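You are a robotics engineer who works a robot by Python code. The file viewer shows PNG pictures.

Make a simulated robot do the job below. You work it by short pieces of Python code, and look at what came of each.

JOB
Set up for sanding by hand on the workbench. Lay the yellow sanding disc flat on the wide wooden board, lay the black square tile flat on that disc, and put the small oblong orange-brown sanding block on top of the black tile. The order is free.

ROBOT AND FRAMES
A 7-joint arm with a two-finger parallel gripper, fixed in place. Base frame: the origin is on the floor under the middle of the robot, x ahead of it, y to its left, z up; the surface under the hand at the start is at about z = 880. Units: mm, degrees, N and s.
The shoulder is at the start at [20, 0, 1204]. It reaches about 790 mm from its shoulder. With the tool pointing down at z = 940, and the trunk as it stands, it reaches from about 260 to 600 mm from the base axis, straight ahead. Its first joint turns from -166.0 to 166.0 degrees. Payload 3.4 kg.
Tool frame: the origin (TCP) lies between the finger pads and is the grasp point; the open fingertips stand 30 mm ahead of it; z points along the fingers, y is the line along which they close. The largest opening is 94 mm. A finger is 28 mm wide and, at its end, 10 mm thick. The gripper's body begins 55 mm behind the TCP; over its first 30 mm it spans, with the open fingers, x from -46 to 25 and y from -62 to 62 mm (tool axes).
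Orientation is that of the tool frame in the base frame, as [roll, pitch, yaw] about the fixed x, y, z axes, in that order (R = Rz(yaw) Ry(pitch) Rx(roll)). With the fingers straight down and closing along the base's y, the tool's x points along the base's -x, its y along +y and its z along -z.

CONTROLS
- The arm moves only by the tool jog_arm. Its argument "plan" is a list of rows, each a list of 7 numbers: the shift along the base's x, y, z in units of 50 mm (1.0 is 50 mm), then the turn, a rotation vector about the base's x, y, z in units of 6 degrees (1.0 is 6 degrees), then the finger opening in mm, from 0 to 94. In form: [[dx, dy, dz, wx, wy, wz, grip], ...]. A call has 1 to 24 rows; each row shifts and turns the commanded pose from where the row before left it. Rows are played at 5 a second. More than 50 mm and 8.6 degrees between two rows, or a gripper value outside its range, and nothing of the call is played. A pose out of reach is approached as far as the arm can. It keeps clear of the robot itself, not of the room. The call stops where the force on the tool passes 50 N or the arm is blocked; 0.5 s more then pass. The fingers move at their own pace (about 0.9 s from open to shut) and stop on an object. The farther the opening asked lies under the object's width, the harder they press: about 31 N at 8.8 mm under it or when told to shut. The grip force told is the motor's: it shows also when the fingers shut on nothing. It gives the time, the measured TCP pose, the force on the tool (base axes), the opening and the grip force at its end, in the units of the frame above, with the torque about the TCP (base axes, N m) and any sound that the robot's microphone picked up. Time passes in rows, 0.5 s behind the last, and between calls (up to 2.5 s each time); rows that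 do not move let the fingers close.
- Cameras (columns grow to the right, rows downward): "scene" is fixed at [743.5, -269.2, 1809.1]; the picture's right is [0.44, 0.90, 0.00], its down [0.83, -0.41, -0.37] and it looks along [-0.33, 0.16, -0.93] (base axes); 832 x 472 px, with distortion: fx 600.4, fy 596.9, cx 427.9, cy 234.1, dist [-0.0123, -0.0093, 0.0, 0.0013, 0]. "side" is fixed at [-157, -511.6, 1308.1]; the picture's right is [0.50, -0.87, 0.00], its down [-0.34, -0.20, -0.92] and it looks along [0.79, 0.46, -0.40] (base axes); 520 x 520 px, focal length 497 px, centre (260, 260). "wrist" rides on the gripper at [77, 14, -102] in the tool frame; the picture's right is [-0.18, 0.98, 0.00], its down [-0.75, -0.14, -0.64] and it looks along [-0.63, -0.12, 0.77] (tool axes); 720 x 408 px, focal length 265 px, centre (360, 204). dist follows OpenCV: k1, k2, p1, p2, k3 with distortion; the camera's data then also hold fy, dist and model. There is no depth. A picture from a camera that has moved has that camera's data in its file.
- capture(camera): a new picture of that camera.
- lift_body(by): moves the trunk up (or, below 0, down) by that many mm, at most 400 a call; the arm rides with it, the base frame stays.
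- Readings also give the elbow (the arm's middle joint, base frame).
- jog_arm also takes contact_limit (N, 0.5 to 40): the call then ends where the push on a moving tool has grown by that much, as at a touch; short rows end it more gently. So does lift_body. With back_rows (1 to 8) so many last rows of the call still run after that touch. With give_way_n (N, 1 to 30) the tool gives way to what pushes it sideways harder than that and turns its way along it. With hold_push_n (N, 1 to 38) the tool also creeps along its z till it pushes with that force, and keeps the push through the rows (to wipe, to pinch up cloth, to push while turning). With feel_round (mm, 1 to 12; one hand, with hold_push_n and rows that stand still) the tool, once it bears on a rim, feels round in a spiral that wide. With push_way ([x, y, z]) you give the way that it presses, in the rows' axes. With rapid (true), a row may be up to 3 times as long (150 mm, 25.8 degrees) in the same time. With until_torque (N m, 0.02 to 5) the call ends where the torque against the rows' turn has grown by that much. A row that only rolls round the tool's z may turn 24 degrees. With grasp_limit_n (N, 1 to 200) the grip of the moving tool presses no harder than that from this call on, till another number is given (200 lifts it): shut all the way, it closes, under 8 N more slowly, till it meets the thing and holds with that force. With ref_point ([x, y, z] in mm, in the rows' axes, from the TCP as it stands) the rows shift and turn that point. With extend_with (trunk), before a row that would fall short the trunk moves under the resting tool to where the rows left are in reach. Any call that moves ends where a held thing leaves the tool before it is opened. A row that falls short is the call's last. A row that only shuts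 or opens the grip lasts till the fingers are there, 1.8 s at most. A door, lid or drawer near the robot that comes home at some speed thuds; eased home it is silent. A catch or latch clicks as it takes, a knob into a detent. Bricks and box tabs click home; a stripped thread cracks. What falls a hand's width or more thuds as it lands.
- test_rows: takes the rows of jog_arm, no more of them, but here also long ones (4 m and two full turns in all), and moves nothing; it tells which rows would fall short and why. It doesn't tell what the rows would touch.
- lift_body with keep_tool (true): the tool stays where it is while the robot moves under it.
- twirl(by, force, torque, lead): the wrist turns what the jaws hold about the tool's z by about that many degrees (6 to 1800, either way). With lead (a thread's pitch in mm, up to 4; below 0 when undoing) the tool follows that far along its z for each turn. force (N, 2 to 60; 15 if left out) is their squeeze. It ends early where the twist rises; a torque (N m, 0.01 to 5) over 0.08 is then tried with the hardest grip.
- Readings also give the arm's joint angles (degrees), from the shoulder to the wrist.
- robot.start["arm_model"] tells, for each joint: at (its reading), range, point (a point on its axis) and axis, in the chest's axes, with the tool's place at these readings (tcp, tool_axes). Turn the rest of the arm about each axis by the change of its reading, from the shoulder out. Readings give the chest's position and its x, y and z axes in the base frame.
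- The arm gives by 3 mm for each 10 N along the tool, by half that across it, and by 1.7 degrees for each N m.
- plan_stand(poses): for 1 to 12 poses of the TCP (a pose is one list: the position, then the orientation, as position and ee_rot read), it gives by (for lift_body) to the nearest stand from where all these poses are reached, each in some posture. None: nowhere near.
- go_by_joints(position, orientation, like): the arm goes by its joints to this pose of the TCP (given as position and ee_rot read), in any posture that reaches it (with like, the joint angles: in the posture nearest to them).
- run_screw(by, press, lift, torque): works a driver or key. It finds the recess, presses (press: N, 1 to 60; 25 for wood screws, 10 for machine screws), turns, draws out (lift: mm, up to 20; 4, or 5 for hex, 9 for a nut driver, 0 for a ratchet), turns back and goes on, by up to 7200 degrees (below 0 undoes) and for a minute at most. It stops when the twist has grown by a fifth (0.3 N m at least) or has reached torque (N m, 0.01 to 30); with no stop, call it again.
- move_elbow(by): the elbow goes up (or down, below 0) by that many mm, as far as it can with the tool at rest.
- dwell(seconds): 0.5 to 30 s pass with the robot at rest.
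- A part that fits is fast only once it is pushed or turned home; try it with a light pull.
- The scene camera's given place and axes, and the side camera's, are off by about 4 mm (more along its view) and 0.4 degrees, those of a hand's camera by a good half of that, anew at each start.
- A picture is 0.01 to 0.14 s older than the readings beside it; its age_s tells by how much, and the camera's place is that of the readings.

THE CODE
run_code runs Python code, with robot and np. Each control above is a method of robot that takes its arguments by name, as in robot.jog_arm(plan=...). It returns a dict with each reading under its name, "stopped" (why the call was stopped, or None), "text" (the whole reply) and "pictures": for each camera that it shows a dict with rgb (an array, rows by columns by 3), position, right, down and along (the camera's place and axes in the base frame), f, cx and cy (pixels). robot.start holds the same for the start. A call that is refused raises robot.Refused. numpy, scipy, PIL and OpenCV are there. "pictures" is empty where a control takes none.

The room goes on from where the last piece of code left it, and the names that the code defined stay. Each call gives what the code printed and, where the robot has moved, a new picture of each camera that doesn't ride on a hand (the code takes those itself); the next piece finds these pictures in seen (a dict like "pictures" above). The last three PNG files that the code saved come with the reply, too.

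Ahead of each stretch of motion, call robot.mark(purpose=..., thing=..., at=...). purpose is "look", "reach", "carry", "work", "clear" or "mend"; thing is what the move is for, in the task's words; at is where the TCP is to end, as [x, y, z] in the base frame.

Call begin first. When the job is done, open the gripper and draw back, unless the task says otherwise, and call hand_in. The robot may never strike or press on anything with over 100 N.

Request:
begin()

```text
The code runs in /workdir/runs/start0.
time: 0.0
position: [401.5, -79.2, 1187.2]
ee_rot: [-180.0, 0.0, -180.0]
ft_force: [0.3, 0.4, -0.4]
moment: [0.02, -0.01, -0.01]
width: 94.1
grip_force: 0.1
joint angles: [-1.8, 22.3, -22.5, 98.4, -16.8, 59.8, -4.5]
elbow: [172.2, -6.7, 1493.2]
trunk travel left (down, up): [-323.0, 63.0]
chest position: [1.3, 0.3, 1203.3]
chest axes: [[1.0, 0.0004, -0.0014], [-0.0004, 1.0, -0.0005], [0.0014, 0.0005, 1.0]]
at 0 s; pictures: scene, side
```

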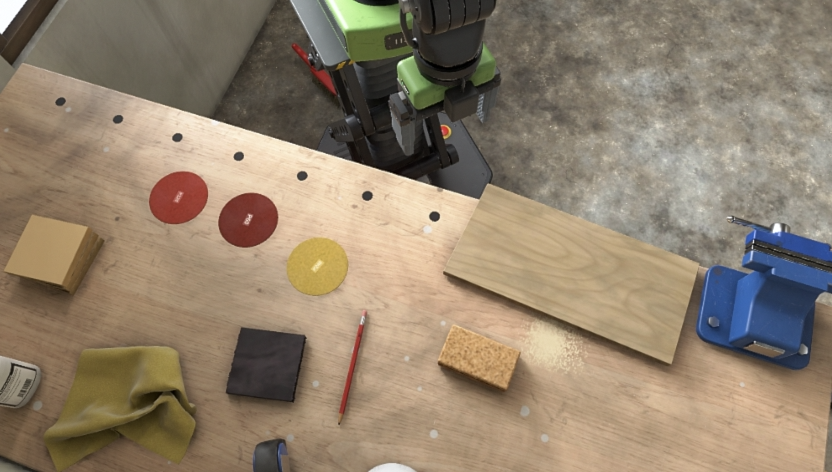

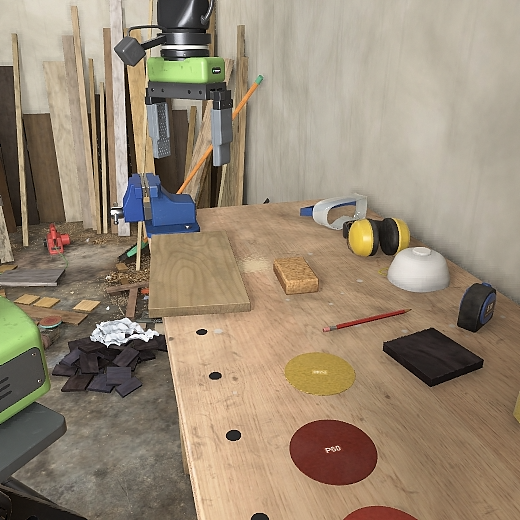

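```python
import numpy as np, cv2
from PIL import Image
print(robot.start.keys())
print(robot.start['text'])
print(robot.start['arm_model'])
P=robot.start['pictures']
for k,v in P.items():
    print(k,{a:b for a,b in v.items() if a!='rgb'})
w=robot.capture(camera='wrist')
print(w['text'])
W=w['pictures']['wrist']
print({a:b for a,b in W.items() if a!='rgb'})
Image.fromarray(W['rgb']).resize((1440,816),Image.LANCZOS).save('w.png')
Image.fromarray(P['scene']['rgb']).resize((1664,944),Image.LANCZOS).save('s.png')
Image.fromarray(P['side']['rgb']).resize((1300,1300),Image.LANCZOS).save('d.png')
```

```text
dict_keys(['stopped', 'text', 'time', 'position', 'ee_rot', 'ft_force', 'moment', 'width', 'grip_force', 'joint angles', 'elbow', 'trunk travel left (down, up)', 'chest position', 'chest axes', 'pictures', 'arm_model'])
time: 0.0
position: [401.5, -79.2, 1187.2]
ee_rot: [-180.0, 0.0, -180.0]
ft_force: [0.3, 0.4, -0.4]
moment: [0.02, -0.01, -0.01]
width: 94.1
grip_force: 0.1
joint angles: [-1.8, 22.3, -22.5, 98.4, -16.8, 59.8, -4.5]
elbow: [172.2, -6.7, 1493.2]
trunk travel left (down, up): [-323.0, 63.0]
chest position: [1.3, 0.3, 1203.3]
chest axes: [[1.0, 0.0004, -0.0014], [-0.0004, 1.0, -0.0005], [0.0014, 0.0005, 1.0]]
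{'at': [-1.81, 22.32, -22.46, 98.36, -16.77, 59.78, -4.54], 'range': [[-164.0, 164.0], [-84.0, 118.0], [-147.0, 147.0], [2.0, 147.0], [-84.0, 84.0], [-115.0, 115.0], [-172.0, 172.0]], 'point': [[18.6, -0.5, -153.5], [18.4, -0.6, 0.8], [54.9, 0.5, 90.2], [170.0, -9.1, 286.7], [336.0, -75.8, 227.4], [397.9, -80.7, 191.4], [398.0, -80.7, 121.4]], 'axis': [[0.0014, 0.0005, -1.0], [-0.0316, 0.9995, 0.0005], [0.3783, 0.0116, 0.9256], [0.3242, 0.9349, -0.1442], [-0.5003, 0.0401, -0.8649], [0.0789, 0.9969, 0.0007], [0.0017, 0.0005, -1.0]], 'slides': [False, False, False, False, False, False, False], 'tcp': [398.2, -80.6, -13.6], 'tool_axes': [[-1.0, -0.0004, -0.0017], [-0.0004, 1.0, 0.0005], [0.0017, 0.0005, -1.0]]}
scene {'position': array([ 743.5, -269.2, 1809.1]), 'right': array([0.4416, 0.8972, 0.    ]), 'down': array([ 0.8329, -0.41  , -0.3717]), 'along': array([-0.3335,  0.1641, -0.9284]), 'f': 600.4, 'cx': 427.9, 'cy': 234.1, 'fy': 596.9, 'dist': array([-0.0123, -0.0093,  0.    ,  0.0013,  0.    ]), 'model': 'radial', 'age_s': 0.045}
wrist {'position': array([ 325.6,  -63.5, 1290. ]), 'right': array([ 0.1831,  0.983 , -0.0011]), 'down': array([ 0.7547, -0.1399,  0.641 ]), 'along': array([ 0.63  , -0.1182, -0.7675]), 'f': 265.4, 'cx': 360.0, 'cy': 204.0, 'age_s': 0.034}
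side {'position': array([-157. , -511.6, 1308.1]), 'right': array([ 0.5016, -0.8651,  0.    ]), 'down': array([-0.3434, -0.1991, -0.9179]), 'along': array([ 0.794 ,  0.4604, -0.3969]), 'f': 496.6, 'cx': 260.0, 'cy': 260.0, 'age_s': 0.024}
taken
{'position': array([ 325.6,  -63.5, 1290. ]), 'right': array([ 0.1831,  0.983 , -0.0011]), 'down': array([ 0.7547, -0.1399,  0.641 ]), 'along': array([ 0.63  , -0.1182, -0.7675]), 'f': 265.4, 'cx': 360.0, 'cy': 204.0, 'age_s': 0.034}
at 0 s; pictures: w.png, s.png, d.png
```

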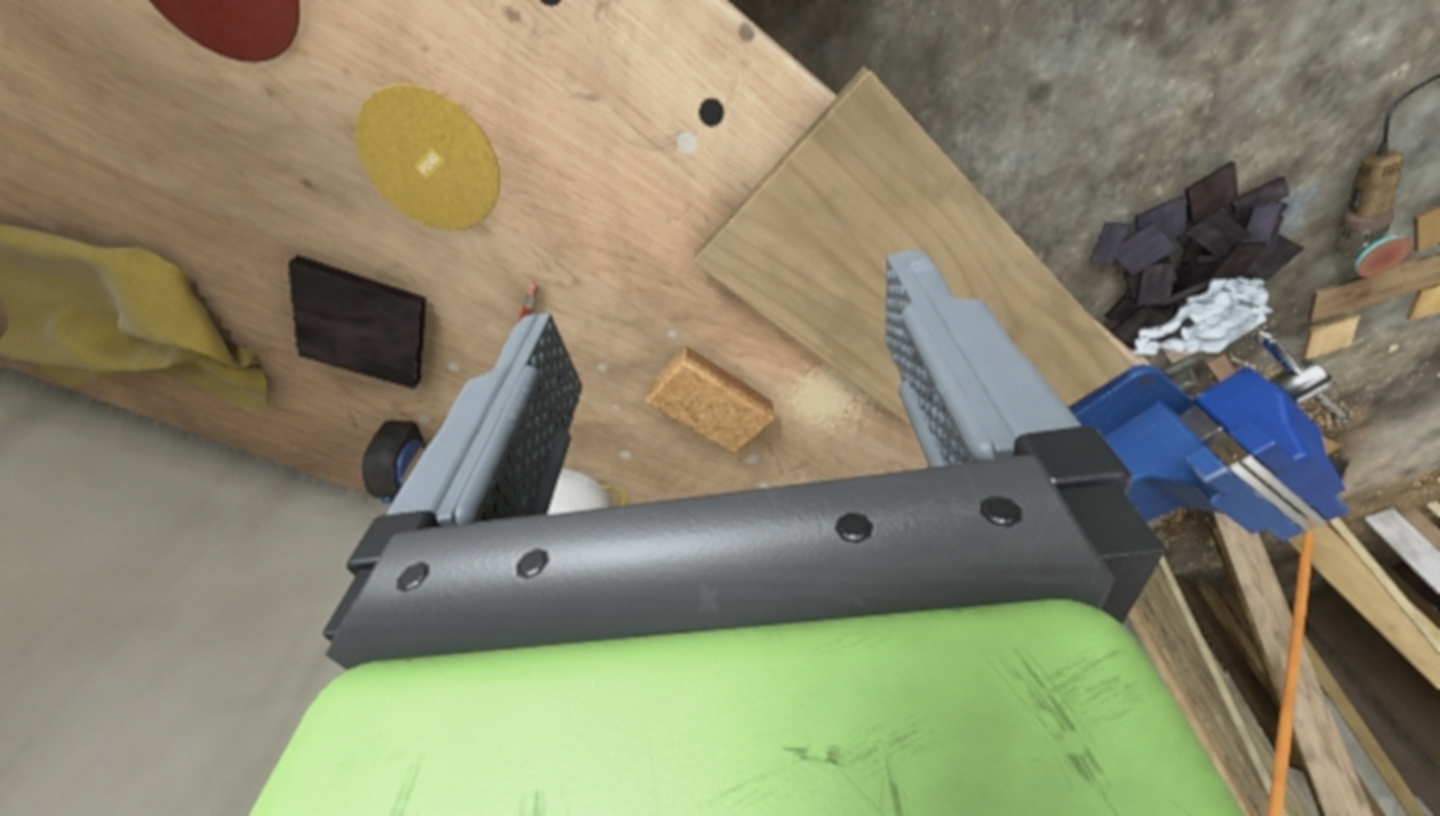

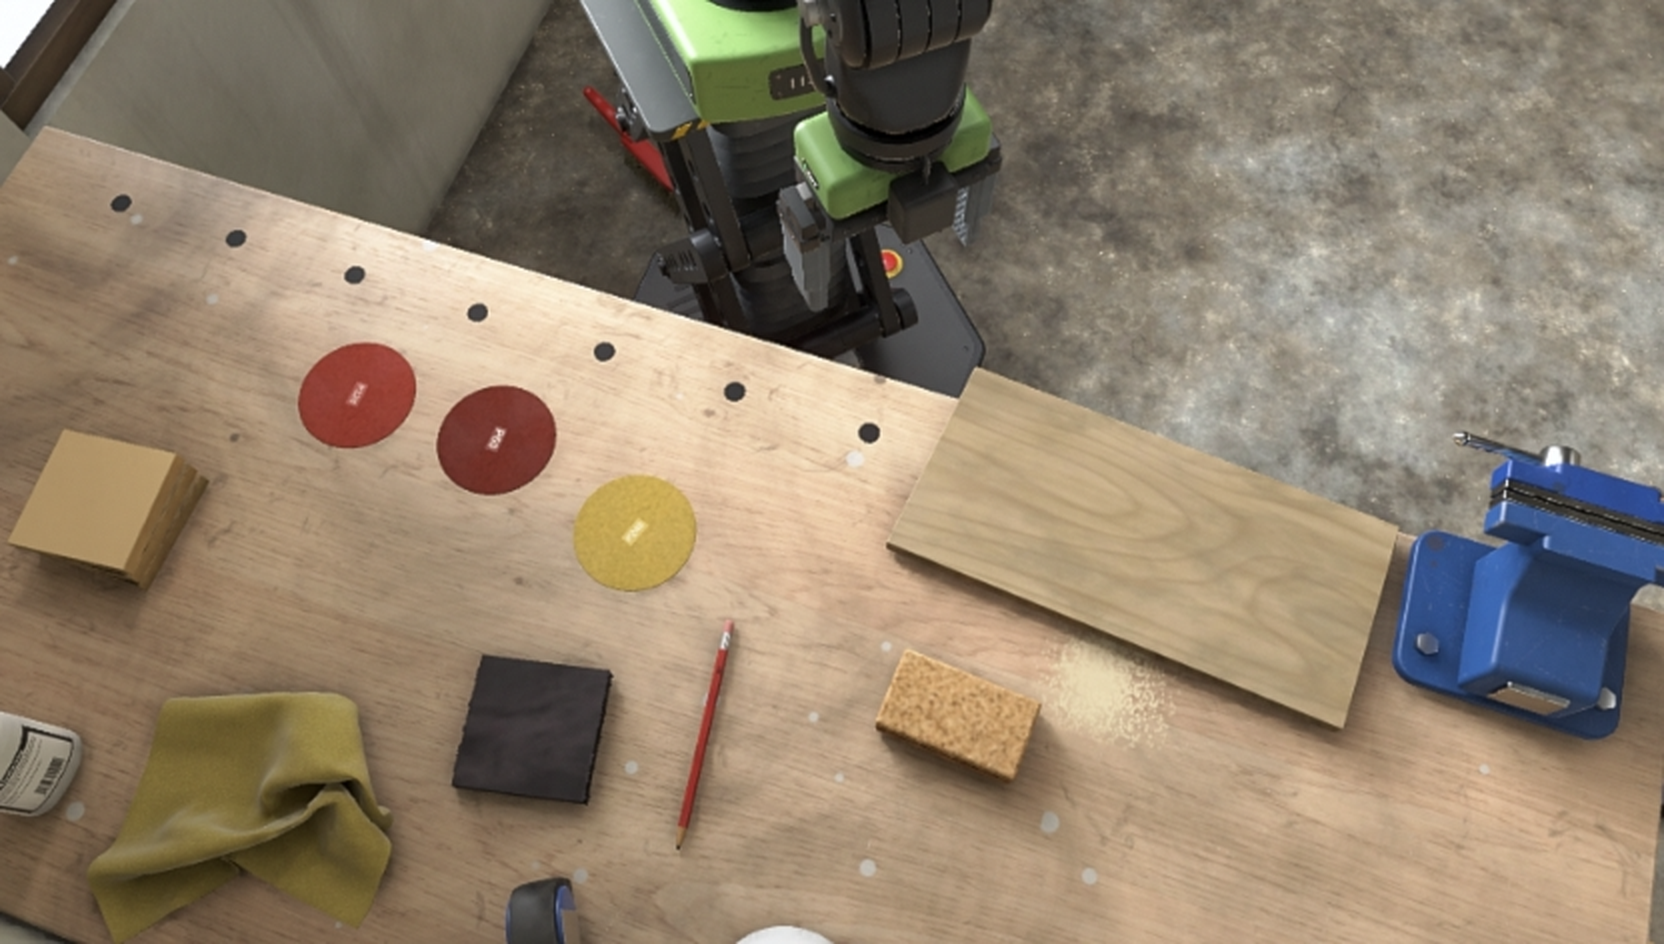

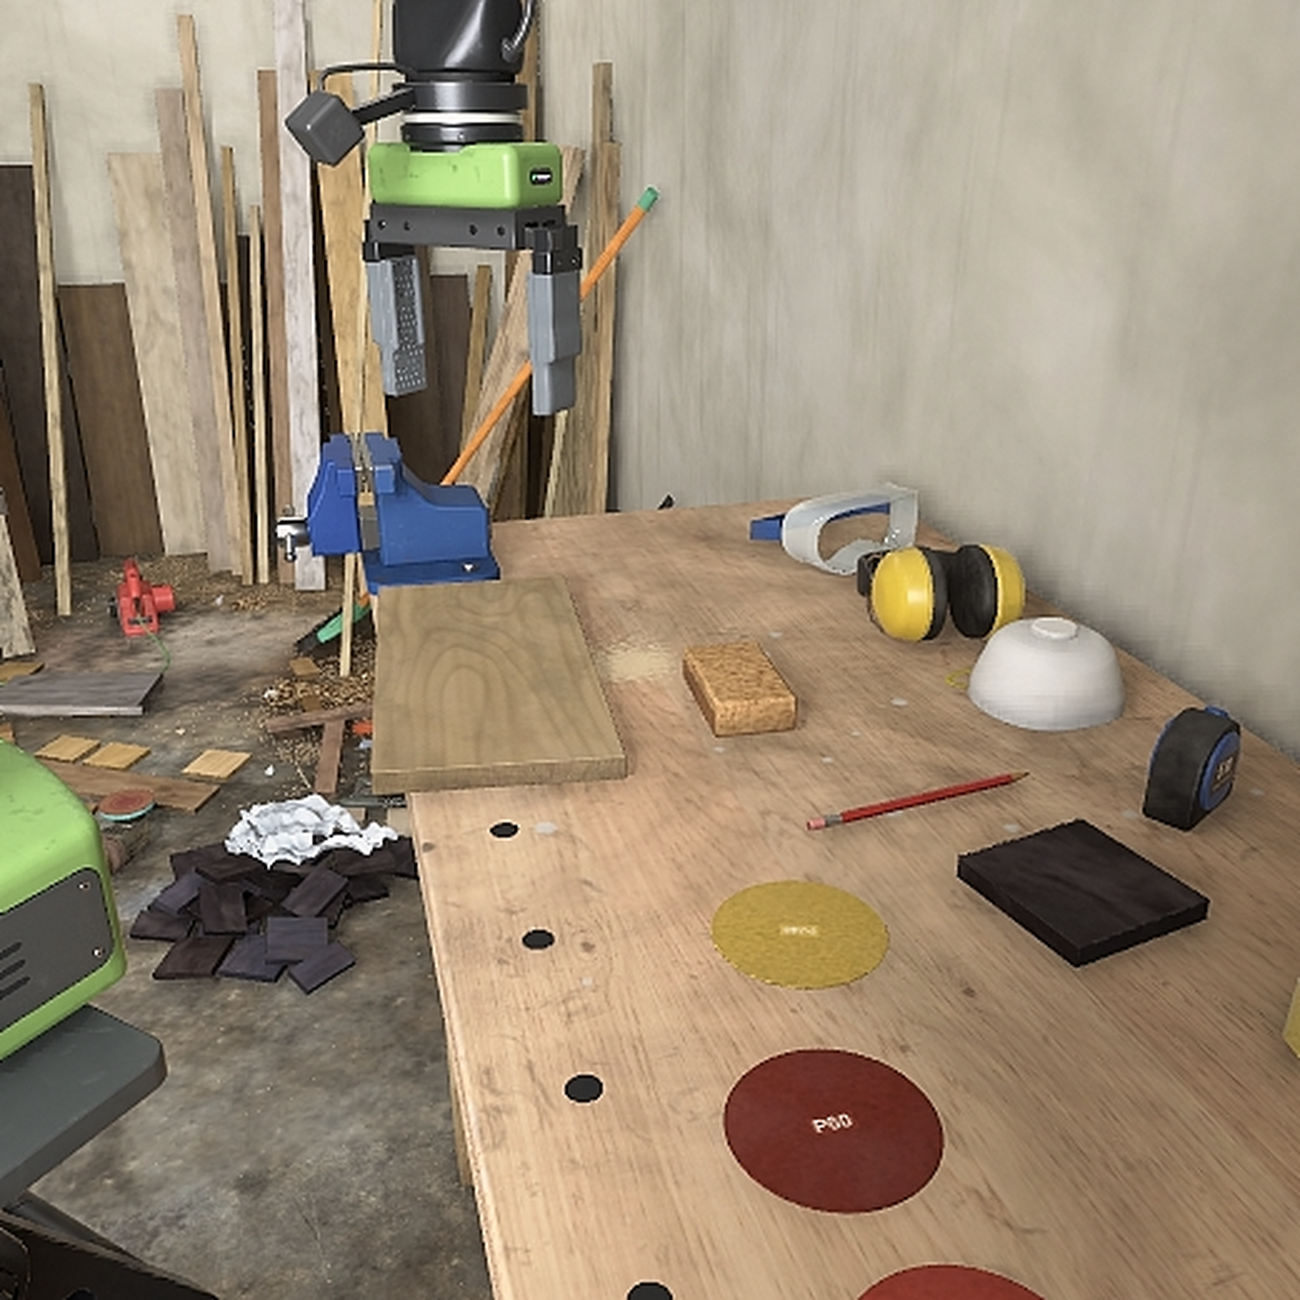

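```python
S0=P['scene'];D0=P['side'];W0=W
def ray(c,u,v):
    if 'dist' in c:
        K=np.array([[c['f'],0,c['cx']],[0,c.get('fy',c['f']),c['cy']],[0,0,1]])
        x,y=cv2.undistortPoints(np.array([[[u,v]]],float),K,np.array(c['dist']))[0,0]
    else:
        x=(u-c['cx'])/c['f'];y=(v-c['cy'])/c['f']
    d=np.array(c['along'])+x*np.array(c['right'])+y*np.array(c['down'])
    return np.array(c['position'],float),d/np.linalg.norm(d)
def onz(c,u,v,z):
    o,d=ray(c,u,v);return o+d*(z-o[2])/d[2]
def proj(c,p):
    q=np.array(p,float)-c['position']
    x=q@c['right']/(q@c['along']);y=q@c['down']/(q@c['along'])
    if 'dist' in c:
        k1,k2,p1,p2,k3=c['dist'];r2=x*x+y*y;k=1+k1*r2+k2*r2*r2
        x,y=x*k+2*p1*x*y+p2*(r2+2*x*x),y*k+p1*(r2+2*y*y)+2*p2*x*y
    return np.array([c['cx']+c['f']*x,c['cy']+c.get('fy',c['f'])*y])
def tri(obs):
    A=np.zeros((3,3));b=np.zeros(3)
    for c,u,v in obs:
        o,d=ray(c,u,v);M=np.eye(3)-np.outer(d,d);A+=M;b+=M@o
    p=np.linalg.solve(A,b)
    return p,[np.round(proj(c,p)-[u,v],1) for c,u,v in obs]
def crop(c,x0,y0,x1,y1,s,name=None,grid=10):
    im=cv2.resize(c['rgb'][y0:y1,x0:x1],None,fx=s,fy=s,interpolation=cv2.INTER_CUBIC)
    im=np.ascontiguousarray(im)
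    if grid:
        for x in range((x0//grid+1)*grid,x1,grid):
            X=int((x-x0+.5)*s);cv2.line(im,(X,0),(X,8),(0,255,255),1);cv2.putText(im,str(x),(X-12,20),0,.35,(0,0,255),1)
        for y in range((y0//grid+1)*grid,y1,grid):
            Y=int((y-y0+.5)*s);cv2.line(im,(0,Y),(8,Y),(0,255,255),1);cv2.putText(im,str(y),(10,Y+4),0,.35,(0,0,255),1)
    if name: Image.fromarray(im).save(name)
    return im
np.set_printoptions(precision=1,suppress=True)
def s(u,v):return (S0,u/2-.5,v/2-.5)
def d(u,v):return (D0,u/2.5-.5,v/2.5-.5)
def w_(u,v):return (W0,u/2-.5,v/2-.5)
for n,o in dict(hole1=[s(869.5,432.5),d(504,830),w_(711,112)],hole2=[s(734.5,391.5),d(538,939)],hole3=[s(604.5,351.5),d(584,1088)],disc=[s(634,532),d(799,931),w_(429,163)],red=[s(496,439),d(832,1123)],
 boardA=[s(976,367),d(372,772),w_(866,68)],boardB=[s(888,544),d(625,757),w_(697,259)],boardC=[s(1343,724),d(563,577)],
 tile1=[s(483,656),d(1078,947),w_(291,260)],tile2=[s(610,671),d(958,855),w_(423,298)],tile3=[s(586,802),d(1082,819),w_(415,388)],tile4=[s(453,786),d(1208,900),w_(298,353)],
 pencil=[s(679,849),d(1029,773)]).items():
    print(n,*tri(o),[onz(*x,880)[:2] for x in o])
crop(S0,210,220,370,420,6,'a.png');crop(D0,270,300,500,410,6,'b.png');crop(W0,130,30,270,210,6,'c.png')
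```

```text
hole1 [392.4 -83.8 888.1] [array([0.4, 2.8]), array([ 0.2, -2.2]), array([-0.5, -5.2])] [array([384.4, -80.5]), array([397.3, -79.2]), array([400. , -84.8])]
hole2 [ 303.6 -169.7  888. ] [array([-0.7,  0.9]), array([-1.3, -0.4])] [array([ 298.8, -167.1]), array([ 312.5, -165.3])]
hole3 [ 219.3 -254.7  888.5] [array([-0.8,  0.9]), array([-1.6, -0.4])] [array([ 213.5, -252.8]), array([ 227.2, -251.6])]
disc [ 387.8 -291.4  886.7] [array([2.1, 2.8]), array([-0.5, -1.5]), array([-3.9, -4. ])] [array([ 379.2, -292.9]), array([ 393.5, -290. ]), array([ 394.8, -292.4])]
red [ 256.  -365.7  889.8] [array([-0.4,  0.3]), array([-0.7, -0.1])] [array([ 250.5, -366. ]), array([ 265.8, -363. ])]
boardA [384.   17.5 905.9] [array([-0.8,  2.9]), array([ 0.6, -1.8]), array([ 2.3, -5.4])] [array([369.4,  29.5]), array([413.4,  48.1]), array([393.4,  20. ])]
boardB [ 489.1 -115.   902.9] [array([0.8, 1.4]), array([-0.5, -1.1]), array([-1.3, -1.8])] [array([ 480.1, -111.3]), array([522.6, -95.5]), array([ 502.1, -116.7])]
boardC [765.8 123.8 903.3] [array([-1.1,  1.4]), array([-1. , -0.4])] [array([765.3, 136.5]), array([818. , 156.6])]
tile1 [ 433.9 -433.1  896.6] [array([3. , 2.3]), array([-1. , -0.1]), array([-5. , -1.6])] [array([ 422.7, -439. ]), array([ 458.2, -431.2]), array([ 442.5, -442.6])]
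tile2 [ 486.1 -349.4  897. ] [array([2.4, 1.2]), array([-1.7,  0.9]), array([-3.8,  0.3])] [array([ 477.9, -353.6]), array([ 516.6, -344.3]), array([ 493.7, -355.1])]
tile3 [ 569.2 -404.1  897. ] [array([1.1, 1.7]), array([-1.6, -0. ]), array([-2.3, -0.4])] [array([ 562.9, -407.3]), array([ 600.4, -402. ]), array([ 581.6, -415.1])]
tile4 [ 515.1 -487.4  896.1] [array([2.1, 1.4]), array([-1. ,  0.4]), array([-3.2, -0.2])] [array([ 507.6, -493.5]), array([ 543.3, -487.6]), array([ 524.4, -499.3])]
pencil [ 626.5 -358.   890. ] [array([-0.7,  0.5]), array([-0.7, -0.1])] [array([ 625. , -357.8]), array([ 645.7, -355.4])]
at 0 s; pictures: a.png, b.png, c.png
```

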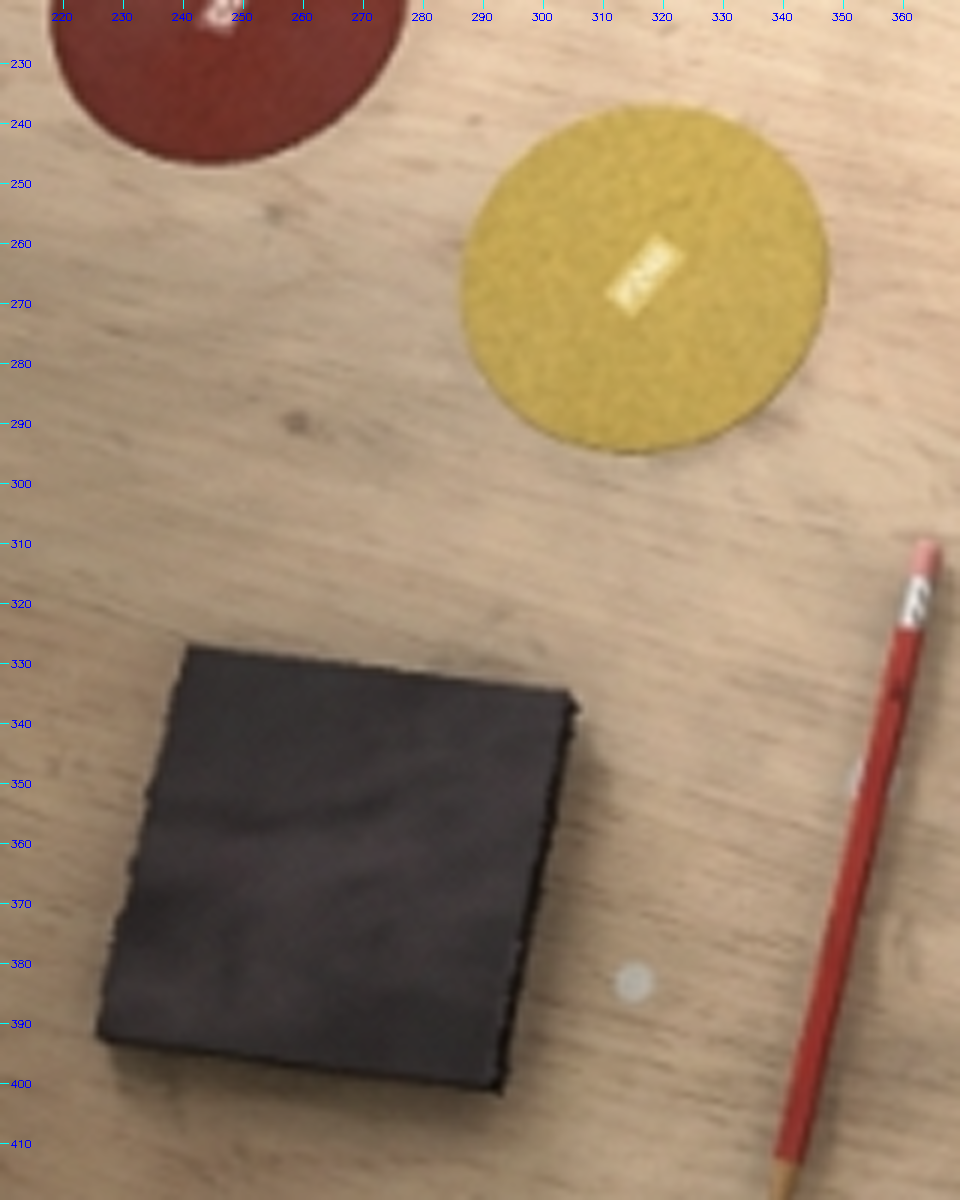

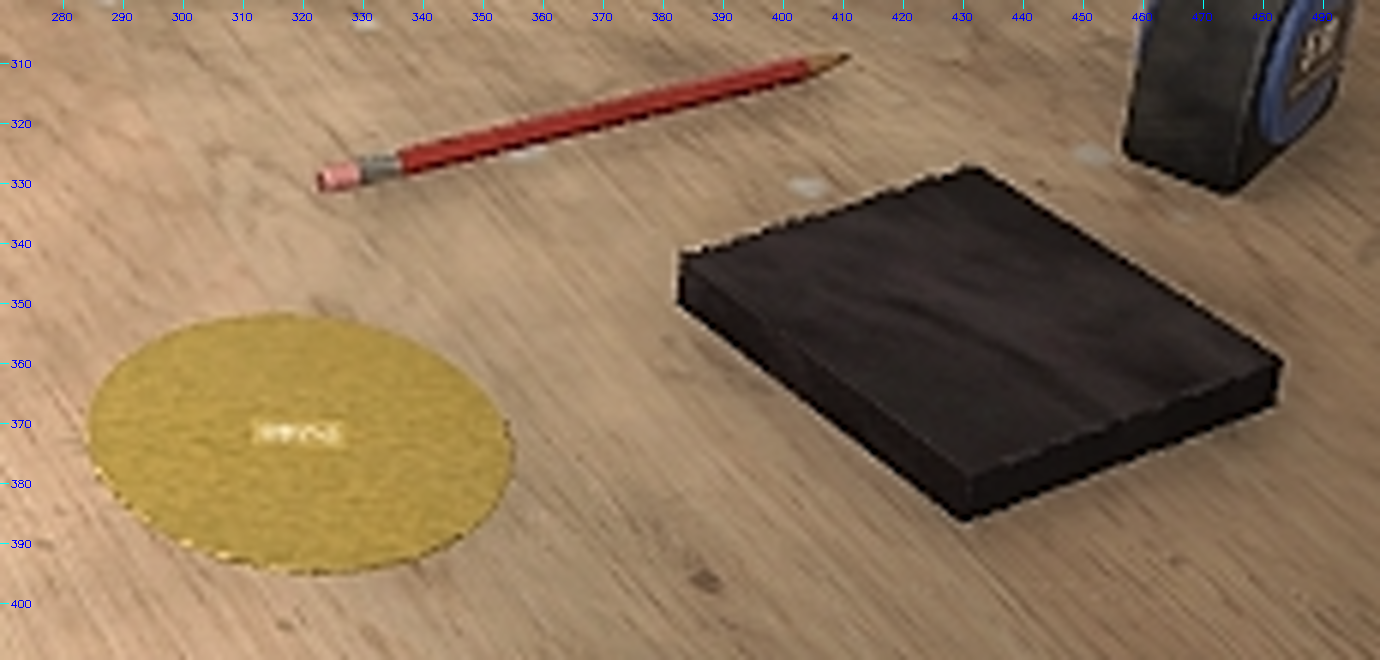

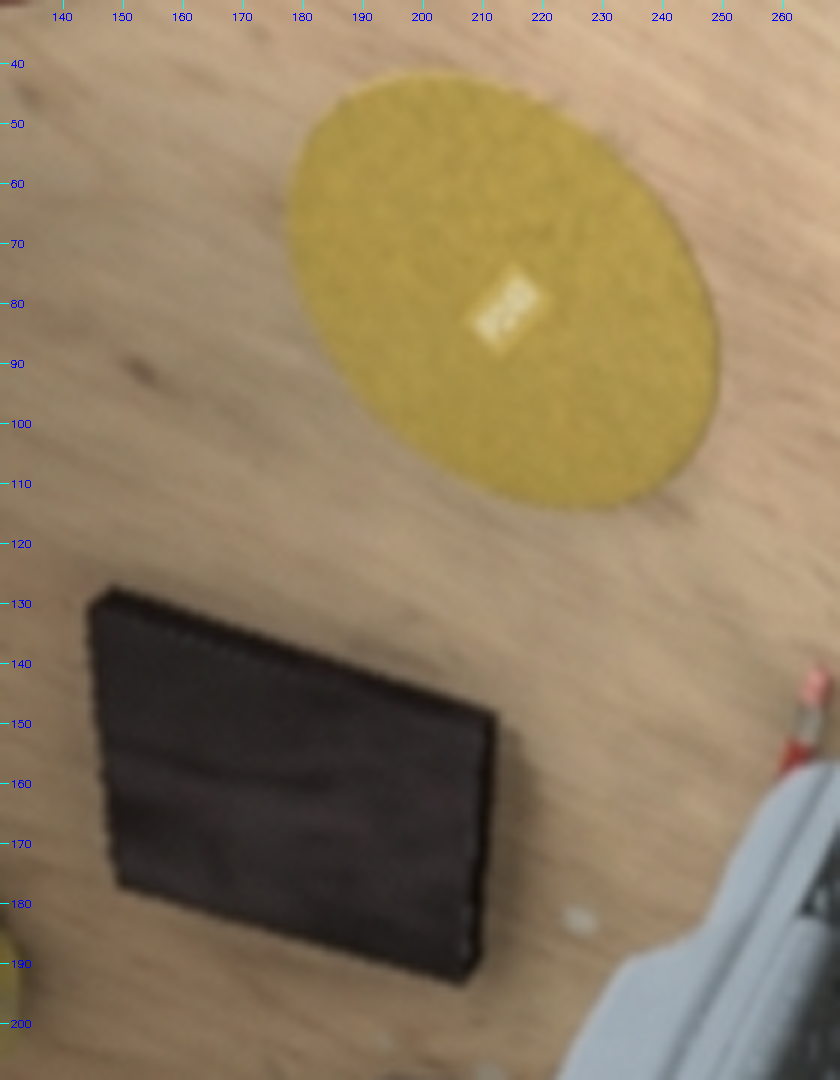

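```python
crop(S0,400,160,720,420,4,'a.png',20);crop(D0,130,215,340,400,6,'b.png');crop(W0,300,0,480,240,5,'c.png')
def blob(c,u,v,r,dark=True,mode='g'):
    x0,y0=int(round(u))-r,int(round(v))-r
    y0c=max(y0,0)
    im=c['rgb'][y0c:y0+2*r+1,x0:x0+2*r+1].astype(float)
    g=im.mean(2) if mode=='g' else (im[...,0]-im[...,2])/(im.sum(2))*500
    bg=np.median(np.r_[g[0],g[-1],g[:,0],g[:,-1]])
    a=bg-g;a=np.clip((a/np.percentile(a,98)-.25)/.5,0,1)
    n,l=cv2.connectedComponents((a>0).astype(np.uint8));a*=l==l[int(round(v))-y0c,r]
    Y,X=np.mgrid[:a.shape[0],:a.shape[1]]
    return (c,x0+(a*X).sum()/a.sum(),y0c+(a*Y).sum()/a.sum())
F={}
F['h1']=[blob(*s(869.5,432.5),9),blob(*d(504,830),9),blob(*w_(711,112),10)]
F['h2']=[blob(*s(734.5,391.5),9),blob(*d(538,939),10)]
F['h3']=[blob(*s(604.5,351.5),9),blob(*d(584,1088),12)]
for k,o in dict(s1=[s(855,459),d(546,829),w_(686,142)],s2=[s(886,646),d(719,749),w_(672,334)],s3=[s(813,717),d(827,760),w_(602,367)],s4=[s(631,767),d(1010,826),w_(453,366)],s5=[s(868,868),d(899,702),w_(626,455)],s6=[s(1050,823),d(776,635),w_(751,459)]).items():
    F[k]=[blob(*x,7,mode='c') for x in o]
for k,o in F.items(): print(k,[(round(x[1],1),round(x[2],1)) for x in o],*tri(o))
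```

```text
h1 [(np.float64(434.2), np.float64(216.0)), (np.float64(201.3), np.float64(331.6)), (np.float64(355.3), np.float64(55.7))] [392.7 -83.8 887.7] [array([0.6, 2.8]), array([ 0.1, -2.2]), array([-0.7, -5.1])]
h2 [(np.float64(366.9), np.float64(195.4)), (np.float64(214.9), np.float64(375.4))] [ 303.8 -169.7  887.4] [array([-0.7,  1. ]), array([-1.4, -0.4])]
h3 [(np.float64(301.7), np.float64(175.4)), (np.float64(233.1), np.float64(435.0))] [ 219.3 -254.8  888.1] [array([-0.7,  0.8]), array([-1.5, -0.4])]
s1 [(np.float64(427.2), np.float64(229.0)), (np.float64(217.7), np.float64(330.7)), (np.float64(343.0), np.float64(71.0))] [ 408.4 -104.5  887.5] [array([0.6, 2.7]), array([-0.1, -2.1]), array([-0.9, -4.6])]
s2 [(np.float64(442.7), np.float64(322.7)), (np.float64(286.8), np.float64(298.9)), (np.float64(335.6), np.float64(166.4))] [ 559.2 -152.2  887.8] [array([0.4, 1.3]), array([-0.2, -1.2]), array([-0.6, -1.7])]
s3 [(np.float64(406.4), np.float64(358.0)), (np.float64(330.5), np.float64(303.4)), (np.float64(300.6), np.float64(183.2))] [ 584.  -226.2  886.3] [array([0.7, 1.3]), array([-0.6, -1. ]), array([-1.2, -1.3])]
s4 [(np.float64(315.3), np.float64(383.3)), (np.float64(404.2), np.float64(330.7)), (np.float64(226.3), np.float64(182.8))] [ 558.7 -364.8  884.8] [array([1.8, 1.7]), array([-0.9, -0.6]), array([-2.4, -1.2])]
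s5 [(np.float64(433.4), np.float64(433.5)), (np.float64(359.2), np.float64(280.2)), (np.float64(312.3), np.float64(226.8))] [ 699.9 -238.5  885.8] [array([0.3, 0.7]), array([-0.5, -0.3]), array([-0.5, -0.4])]
s6 [(np.float64(524.5), np.float64(410.9)), (np.float64(309.7), np.float64(253.4)), (np.float64(375.6), np.float64(229.0))] [ 730.2 -108.6  898.6] [array([-1.9,  1.2]), array([-4.2,  2.3]), array([-1.3,  3.8])]
at 0 s; pictures: a.png, b.png, c.png
```

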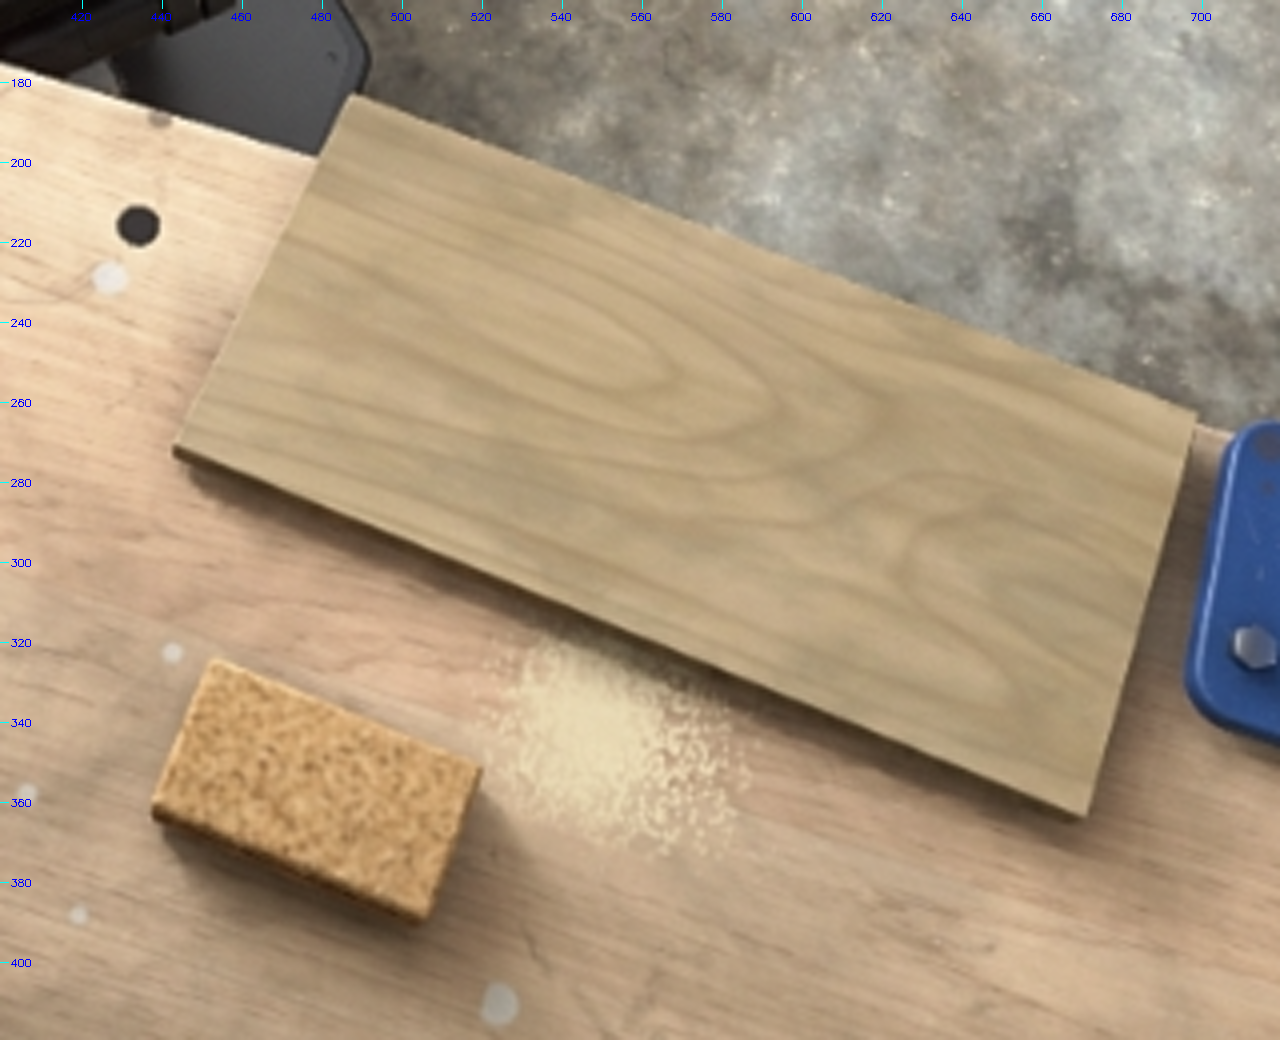

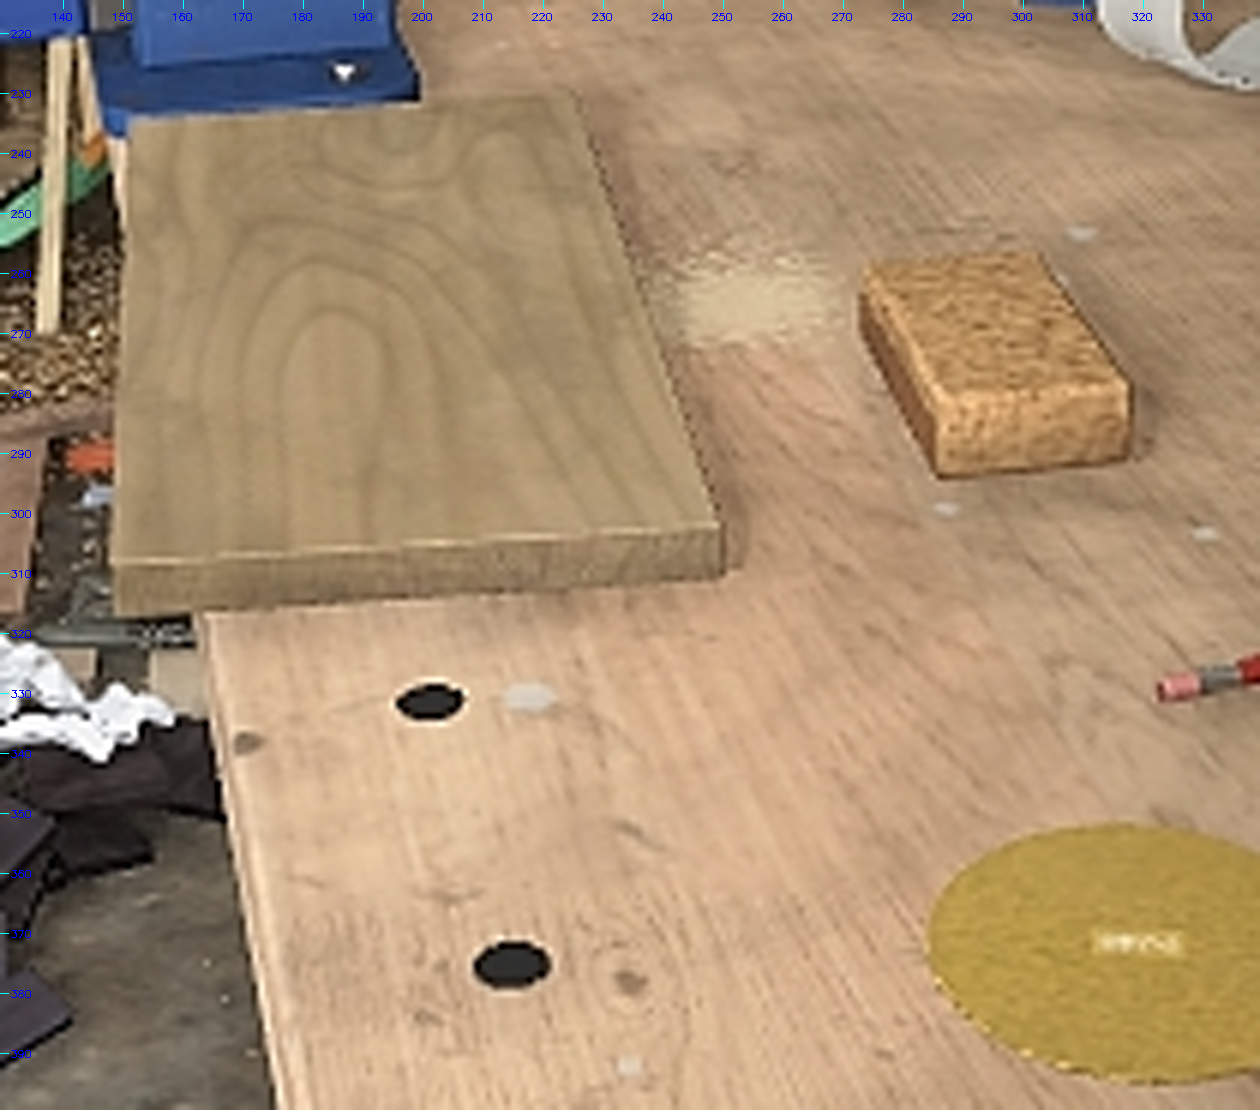

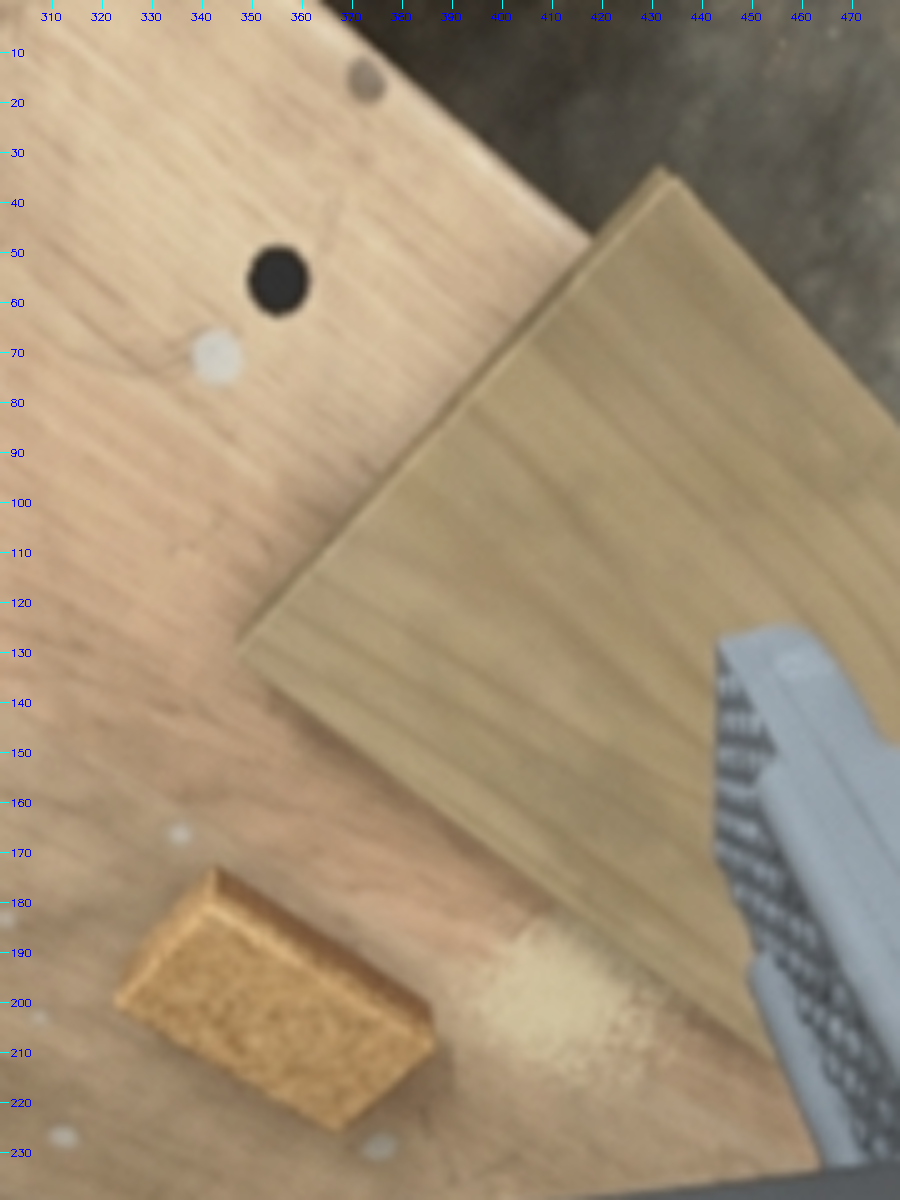

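```python
from scipy.spatial.transform import Rotation as Rot
from scipy.optimize import least_squares
def Rof(e): return Rot.from_euler('xyz',e,degrees=True).as_matrix()
S0['name']='scene';D0['name']='side';W0['name']='wrist';W0['Rt']=Rof(robot.start['ee_rot'])
F['s6']=[F['s6'][0],F['s6'][2]]
F['k1']=[(S0,439.5,189.0),(D0,170.5,338.3),(W0,373,15.8)]
F['k2']=[(S0,259,290),(D0,387.2,396),(W0,153,91.3)]
F['disc']=[(S0,317,265.7),(D0,319.3,371.7),(W0,214.2,81.2)]
G={'bA':[(S0,487.5,183),(D0,148.3,308.3),(W0,435,35)],'bB':[(S0,443.2,270.5),(D0,249.5,302),(W0,347,130.5)],'bC':[(S0,671.5,363),(D0,225,229.7)],'bD':[(S0,698.5,262.5),(D0,151.3,234.2)]}
CAL=np.zeros(18)
def cor(c,x=None):
    x=CAL if x is None else x
    i={'scene':0,'side':6,'wrist':12}[c['name']]
    dp=x[i:i+3];dr=np.radians(x[i+3:i+6])
    if c['name']=='wrist': dp=c['Rt']@dp;dr=c['Rt']@dr
    R=Rot.from_rotvec(dr).as_matrix()
    o=dict(c);o['position']=c['position']+dp
    for k in('right','down','along'):o[k]=R@c[k]
    return o
def BA(zprior=(880,4),fixed=[]):
    ks=list(F)+list(G);obs={**F,**G}
    x0=np.r_[np.zeros(18),882,900,np.concatenate([tri(obs[k])[0][:2] for k in ks])]
    sig=np.r_[[3,3,4],[.3]*3,[4,3,3],[.3]*3,[2]*3,[.2]*3]
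    def res(x):
        r=list(x[:18]/sig)+[(x[18]-zprior[0])/zprior[1]]
        for j,k in enumerate(ks):
            p=np.r_[x[20+2*j:22+2*j],x[18] if k in F else x[19]]
            if k=='disc':p[2]+=1
            for c,u,v in obs[k]: r+=list((proj(cor(c,x),p)-[u,v])/.45)
        for p,(c,u,v) in fixed: r+=list((proj(cor(c,x),p)-[u,v])/.8)
        return r
    o=least_squares(res,x0,loss='soft_l1',f_scale=2)
    print('cost',o.cost,'z',o.x[18:20]);print(np.round(o.x[:18],2).tolist())
    return o.x,{k:np.r_[o.x[20+2*j:22+2*j],o.x[18] if k in F else o.x[19]] for j,k in enumerate(ks)},o
x,PT,o=BA();CAL=x[:18];ZT=x[18];ZB=x[19]
print(PT);print(o.fun[19:]*.45)
def yellow(c,p,z,rad=70):
    c=cor(c);hsv=cv2.cvtColor(cv2.resize(c['rgb'],None,fx=3,fy=3,interpolation=cv2.INTER_CUBIC),cv2.COLOR_RGB2HSV)
    m=((hsv[...,0]>=19)&(hsv[...,0]<=30)&(hsv[...,1]>110)).astype(np.uint8)
    m=cv2.morphologyEx(m,cv2.MORPH_OPEN,np.ones((5,5)))
    cs,_=cv2.findContours(m,cv2.RETR_EXTERNAL,cv2.CHAIN_APPROX_NONE)
    best=None
    for k in cs:
        if len(k)<60: continue
        pts=np.array([onz(c,(u+.5)/3-.5,(v+.5)/3-.5,z)[:2] for u,v in k[::3,0]])
        if np.linalg.norm(pts.mean(0)-p[:2])<rad and (best is None or len(pts)>len(best)):best=pts
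    o=least_squares(lambda x:np.linalg.norm(best-x[:2],axis=1)-x[2],[p[0],p[1],49],loss='cauchy',f_scale=.5)
    return o.x,np.median(abs(o.fun))
for c in(S0,D0,W0):print(yellow(c,np.array([388,-291]),ZT+1))
Sc,Dc,Wc=cor(S0),cor(D0),cor(W0)
print('edge',[onz(Sc,*p,ZT) for p in[(400,174.5),(478,198.5),(22,63)]],[onz(Wc,*p,ZT) for p in[(363,0),(418,47)]],[onz(Dc,*p,ZT) for p in[(162,317),(175.5,399)]])
for o in [[(Sc,241,327),(Dc,431,378.5),(Wc,144,130.5)],[(Sc,304.5,334.5),(Dc,382.7,341.7),(Wc,210,152)],[(Sc,291.5,400.3),(Dc,432,326.7),(Wc,207.5,193.7)],[(Sc,225.5,392),(Dc,483.5,359.5),(Wc,149,177)]]:print(tri(o))
for o in [[(Dc,430,386.5),(Wc,148.5,127)],[(Dc,382.5,349.7),(Wc,212.7,148.3)]]:print(tri(o))
```

```text
cost 8.208196649531683 z [878.  895.8]
[2.73, -0.91, -4.72, -0.14, -0.54, -0.21, 3.03, -0.6, -1.16, -0.08, 0.15, -0.19, 2.03, 0.67, -2.3, 0.08, -0.03, -0.08]
{'h1': array([399.2, -84.2, 878. ]), 'h2': array([ 314.3, -169.4,  878. ]), 'h3': array([ 229.3, -254.6,  878. ]), 's1': array([ 415.1, -105.3,  878. ]), 's2': array([ 568.3, -153.9,  878. ]), 's3': array([ 592.8, -228.9,  878. ]), 's4': array([ 566.3, -368.8,  878. ]), 's5': array([ 710.1, -241.5,  878. ]), 's6': array([ 741.6, -105.8,  878. ]), 'k1': array([358.8, -53.5, 878. ]), 'k2': array([ 390.8, -393.1,  878. ]), 'disc': array([ 394.1, -294.1,  878. ]), 'bA': array([391.5,  20.2, 895.8]), 'bB': array([ 496.7, -116.9,  895.8]), 'bC': array([779.8, 123.1, 895.8]), 'bD': array([666.2, 254.3, 895.8])}
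[-0.1 -0.   0.2 -0.   0.2 -0.1 -0.  -0.   0.  -0.  -0.1 -0.1 -0.  -0.1
 -0.2  0.   0.1 -0.1  0.1 -0.1  0.1 -0.1  0.3  0.2  0.2 -0.1 -0.  -0.
  0.  -0.1  0.   0.   0.1  0.  -0.1 -0.1 -0.2  0.  -0.1 -0.1  0.1 -0.
  0.1  0.2 -0.1 -0.   0.1  0.2  0.1  0.2  0.1 -0.1  0.  -0.2  0.1  0.2
 -0.2  0.3 -0.1  0.1  0.   0.1 -0.   0.1  0.  -0.   0.2 -0.2 -0.2  0.
 -0.3  0.1  0.1 -0.1  0.1 -0.1 -0.1 -0.  -0.1  0.2 -0.3 -0.1  0.   0.1
 -0.   0.3]
(array([ 393.9, -294. ,   49.4]), np.float64(0.16579763316995866))
(array([ 393.4, -294.4,   50.1]), np.float64(0.22206331619758402))
(array([ 394.1, -293.7,   49.6]), np.float64(0.16348715006117942))
edge [array([ 303.4, -101.9,  878. ]), array([403.4,  -3.1, 878. ]), array([-228. , -639.5,  878. ])] [array([340.9, -63.2, 878. ]), array([404.4,   1.5, 878. ])] [array([403.7,   2.1, 878. ]), array([ 246.5, -153.4,  878. ])]
(array([ 439.5, -437.3,  891.6]), [array([0.1, 0.3]), array([-0.2, -0. ]), array([-0.3, -0.2])])
(array([ 494. , -353.7,  892.4]), [array([0.2, 0.2]), array([-0.2,  0.1]), array([-0.3,  0. ])])
(array([ 576.4, -408.3,  891.3]), [array([0.2, 0.1]), array([-0.5,  0.5]), array([-0.5,  0.4])])
(array([ 521.8, -492.2,  891. ]), [array([0. , 0.2]), array([-0.6,  0.4]), array([-0.4,  0.3])])
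(array([ 439.7, -437.9,  878.3]), [array([-0.,  0.]), array([0., 0.])])
(array([ 494.4, -354.9,  878.3]), [array([-0.,  0.]), array([0., 0.])])
at 0 s; pictures: none, as the robot has not moved
```

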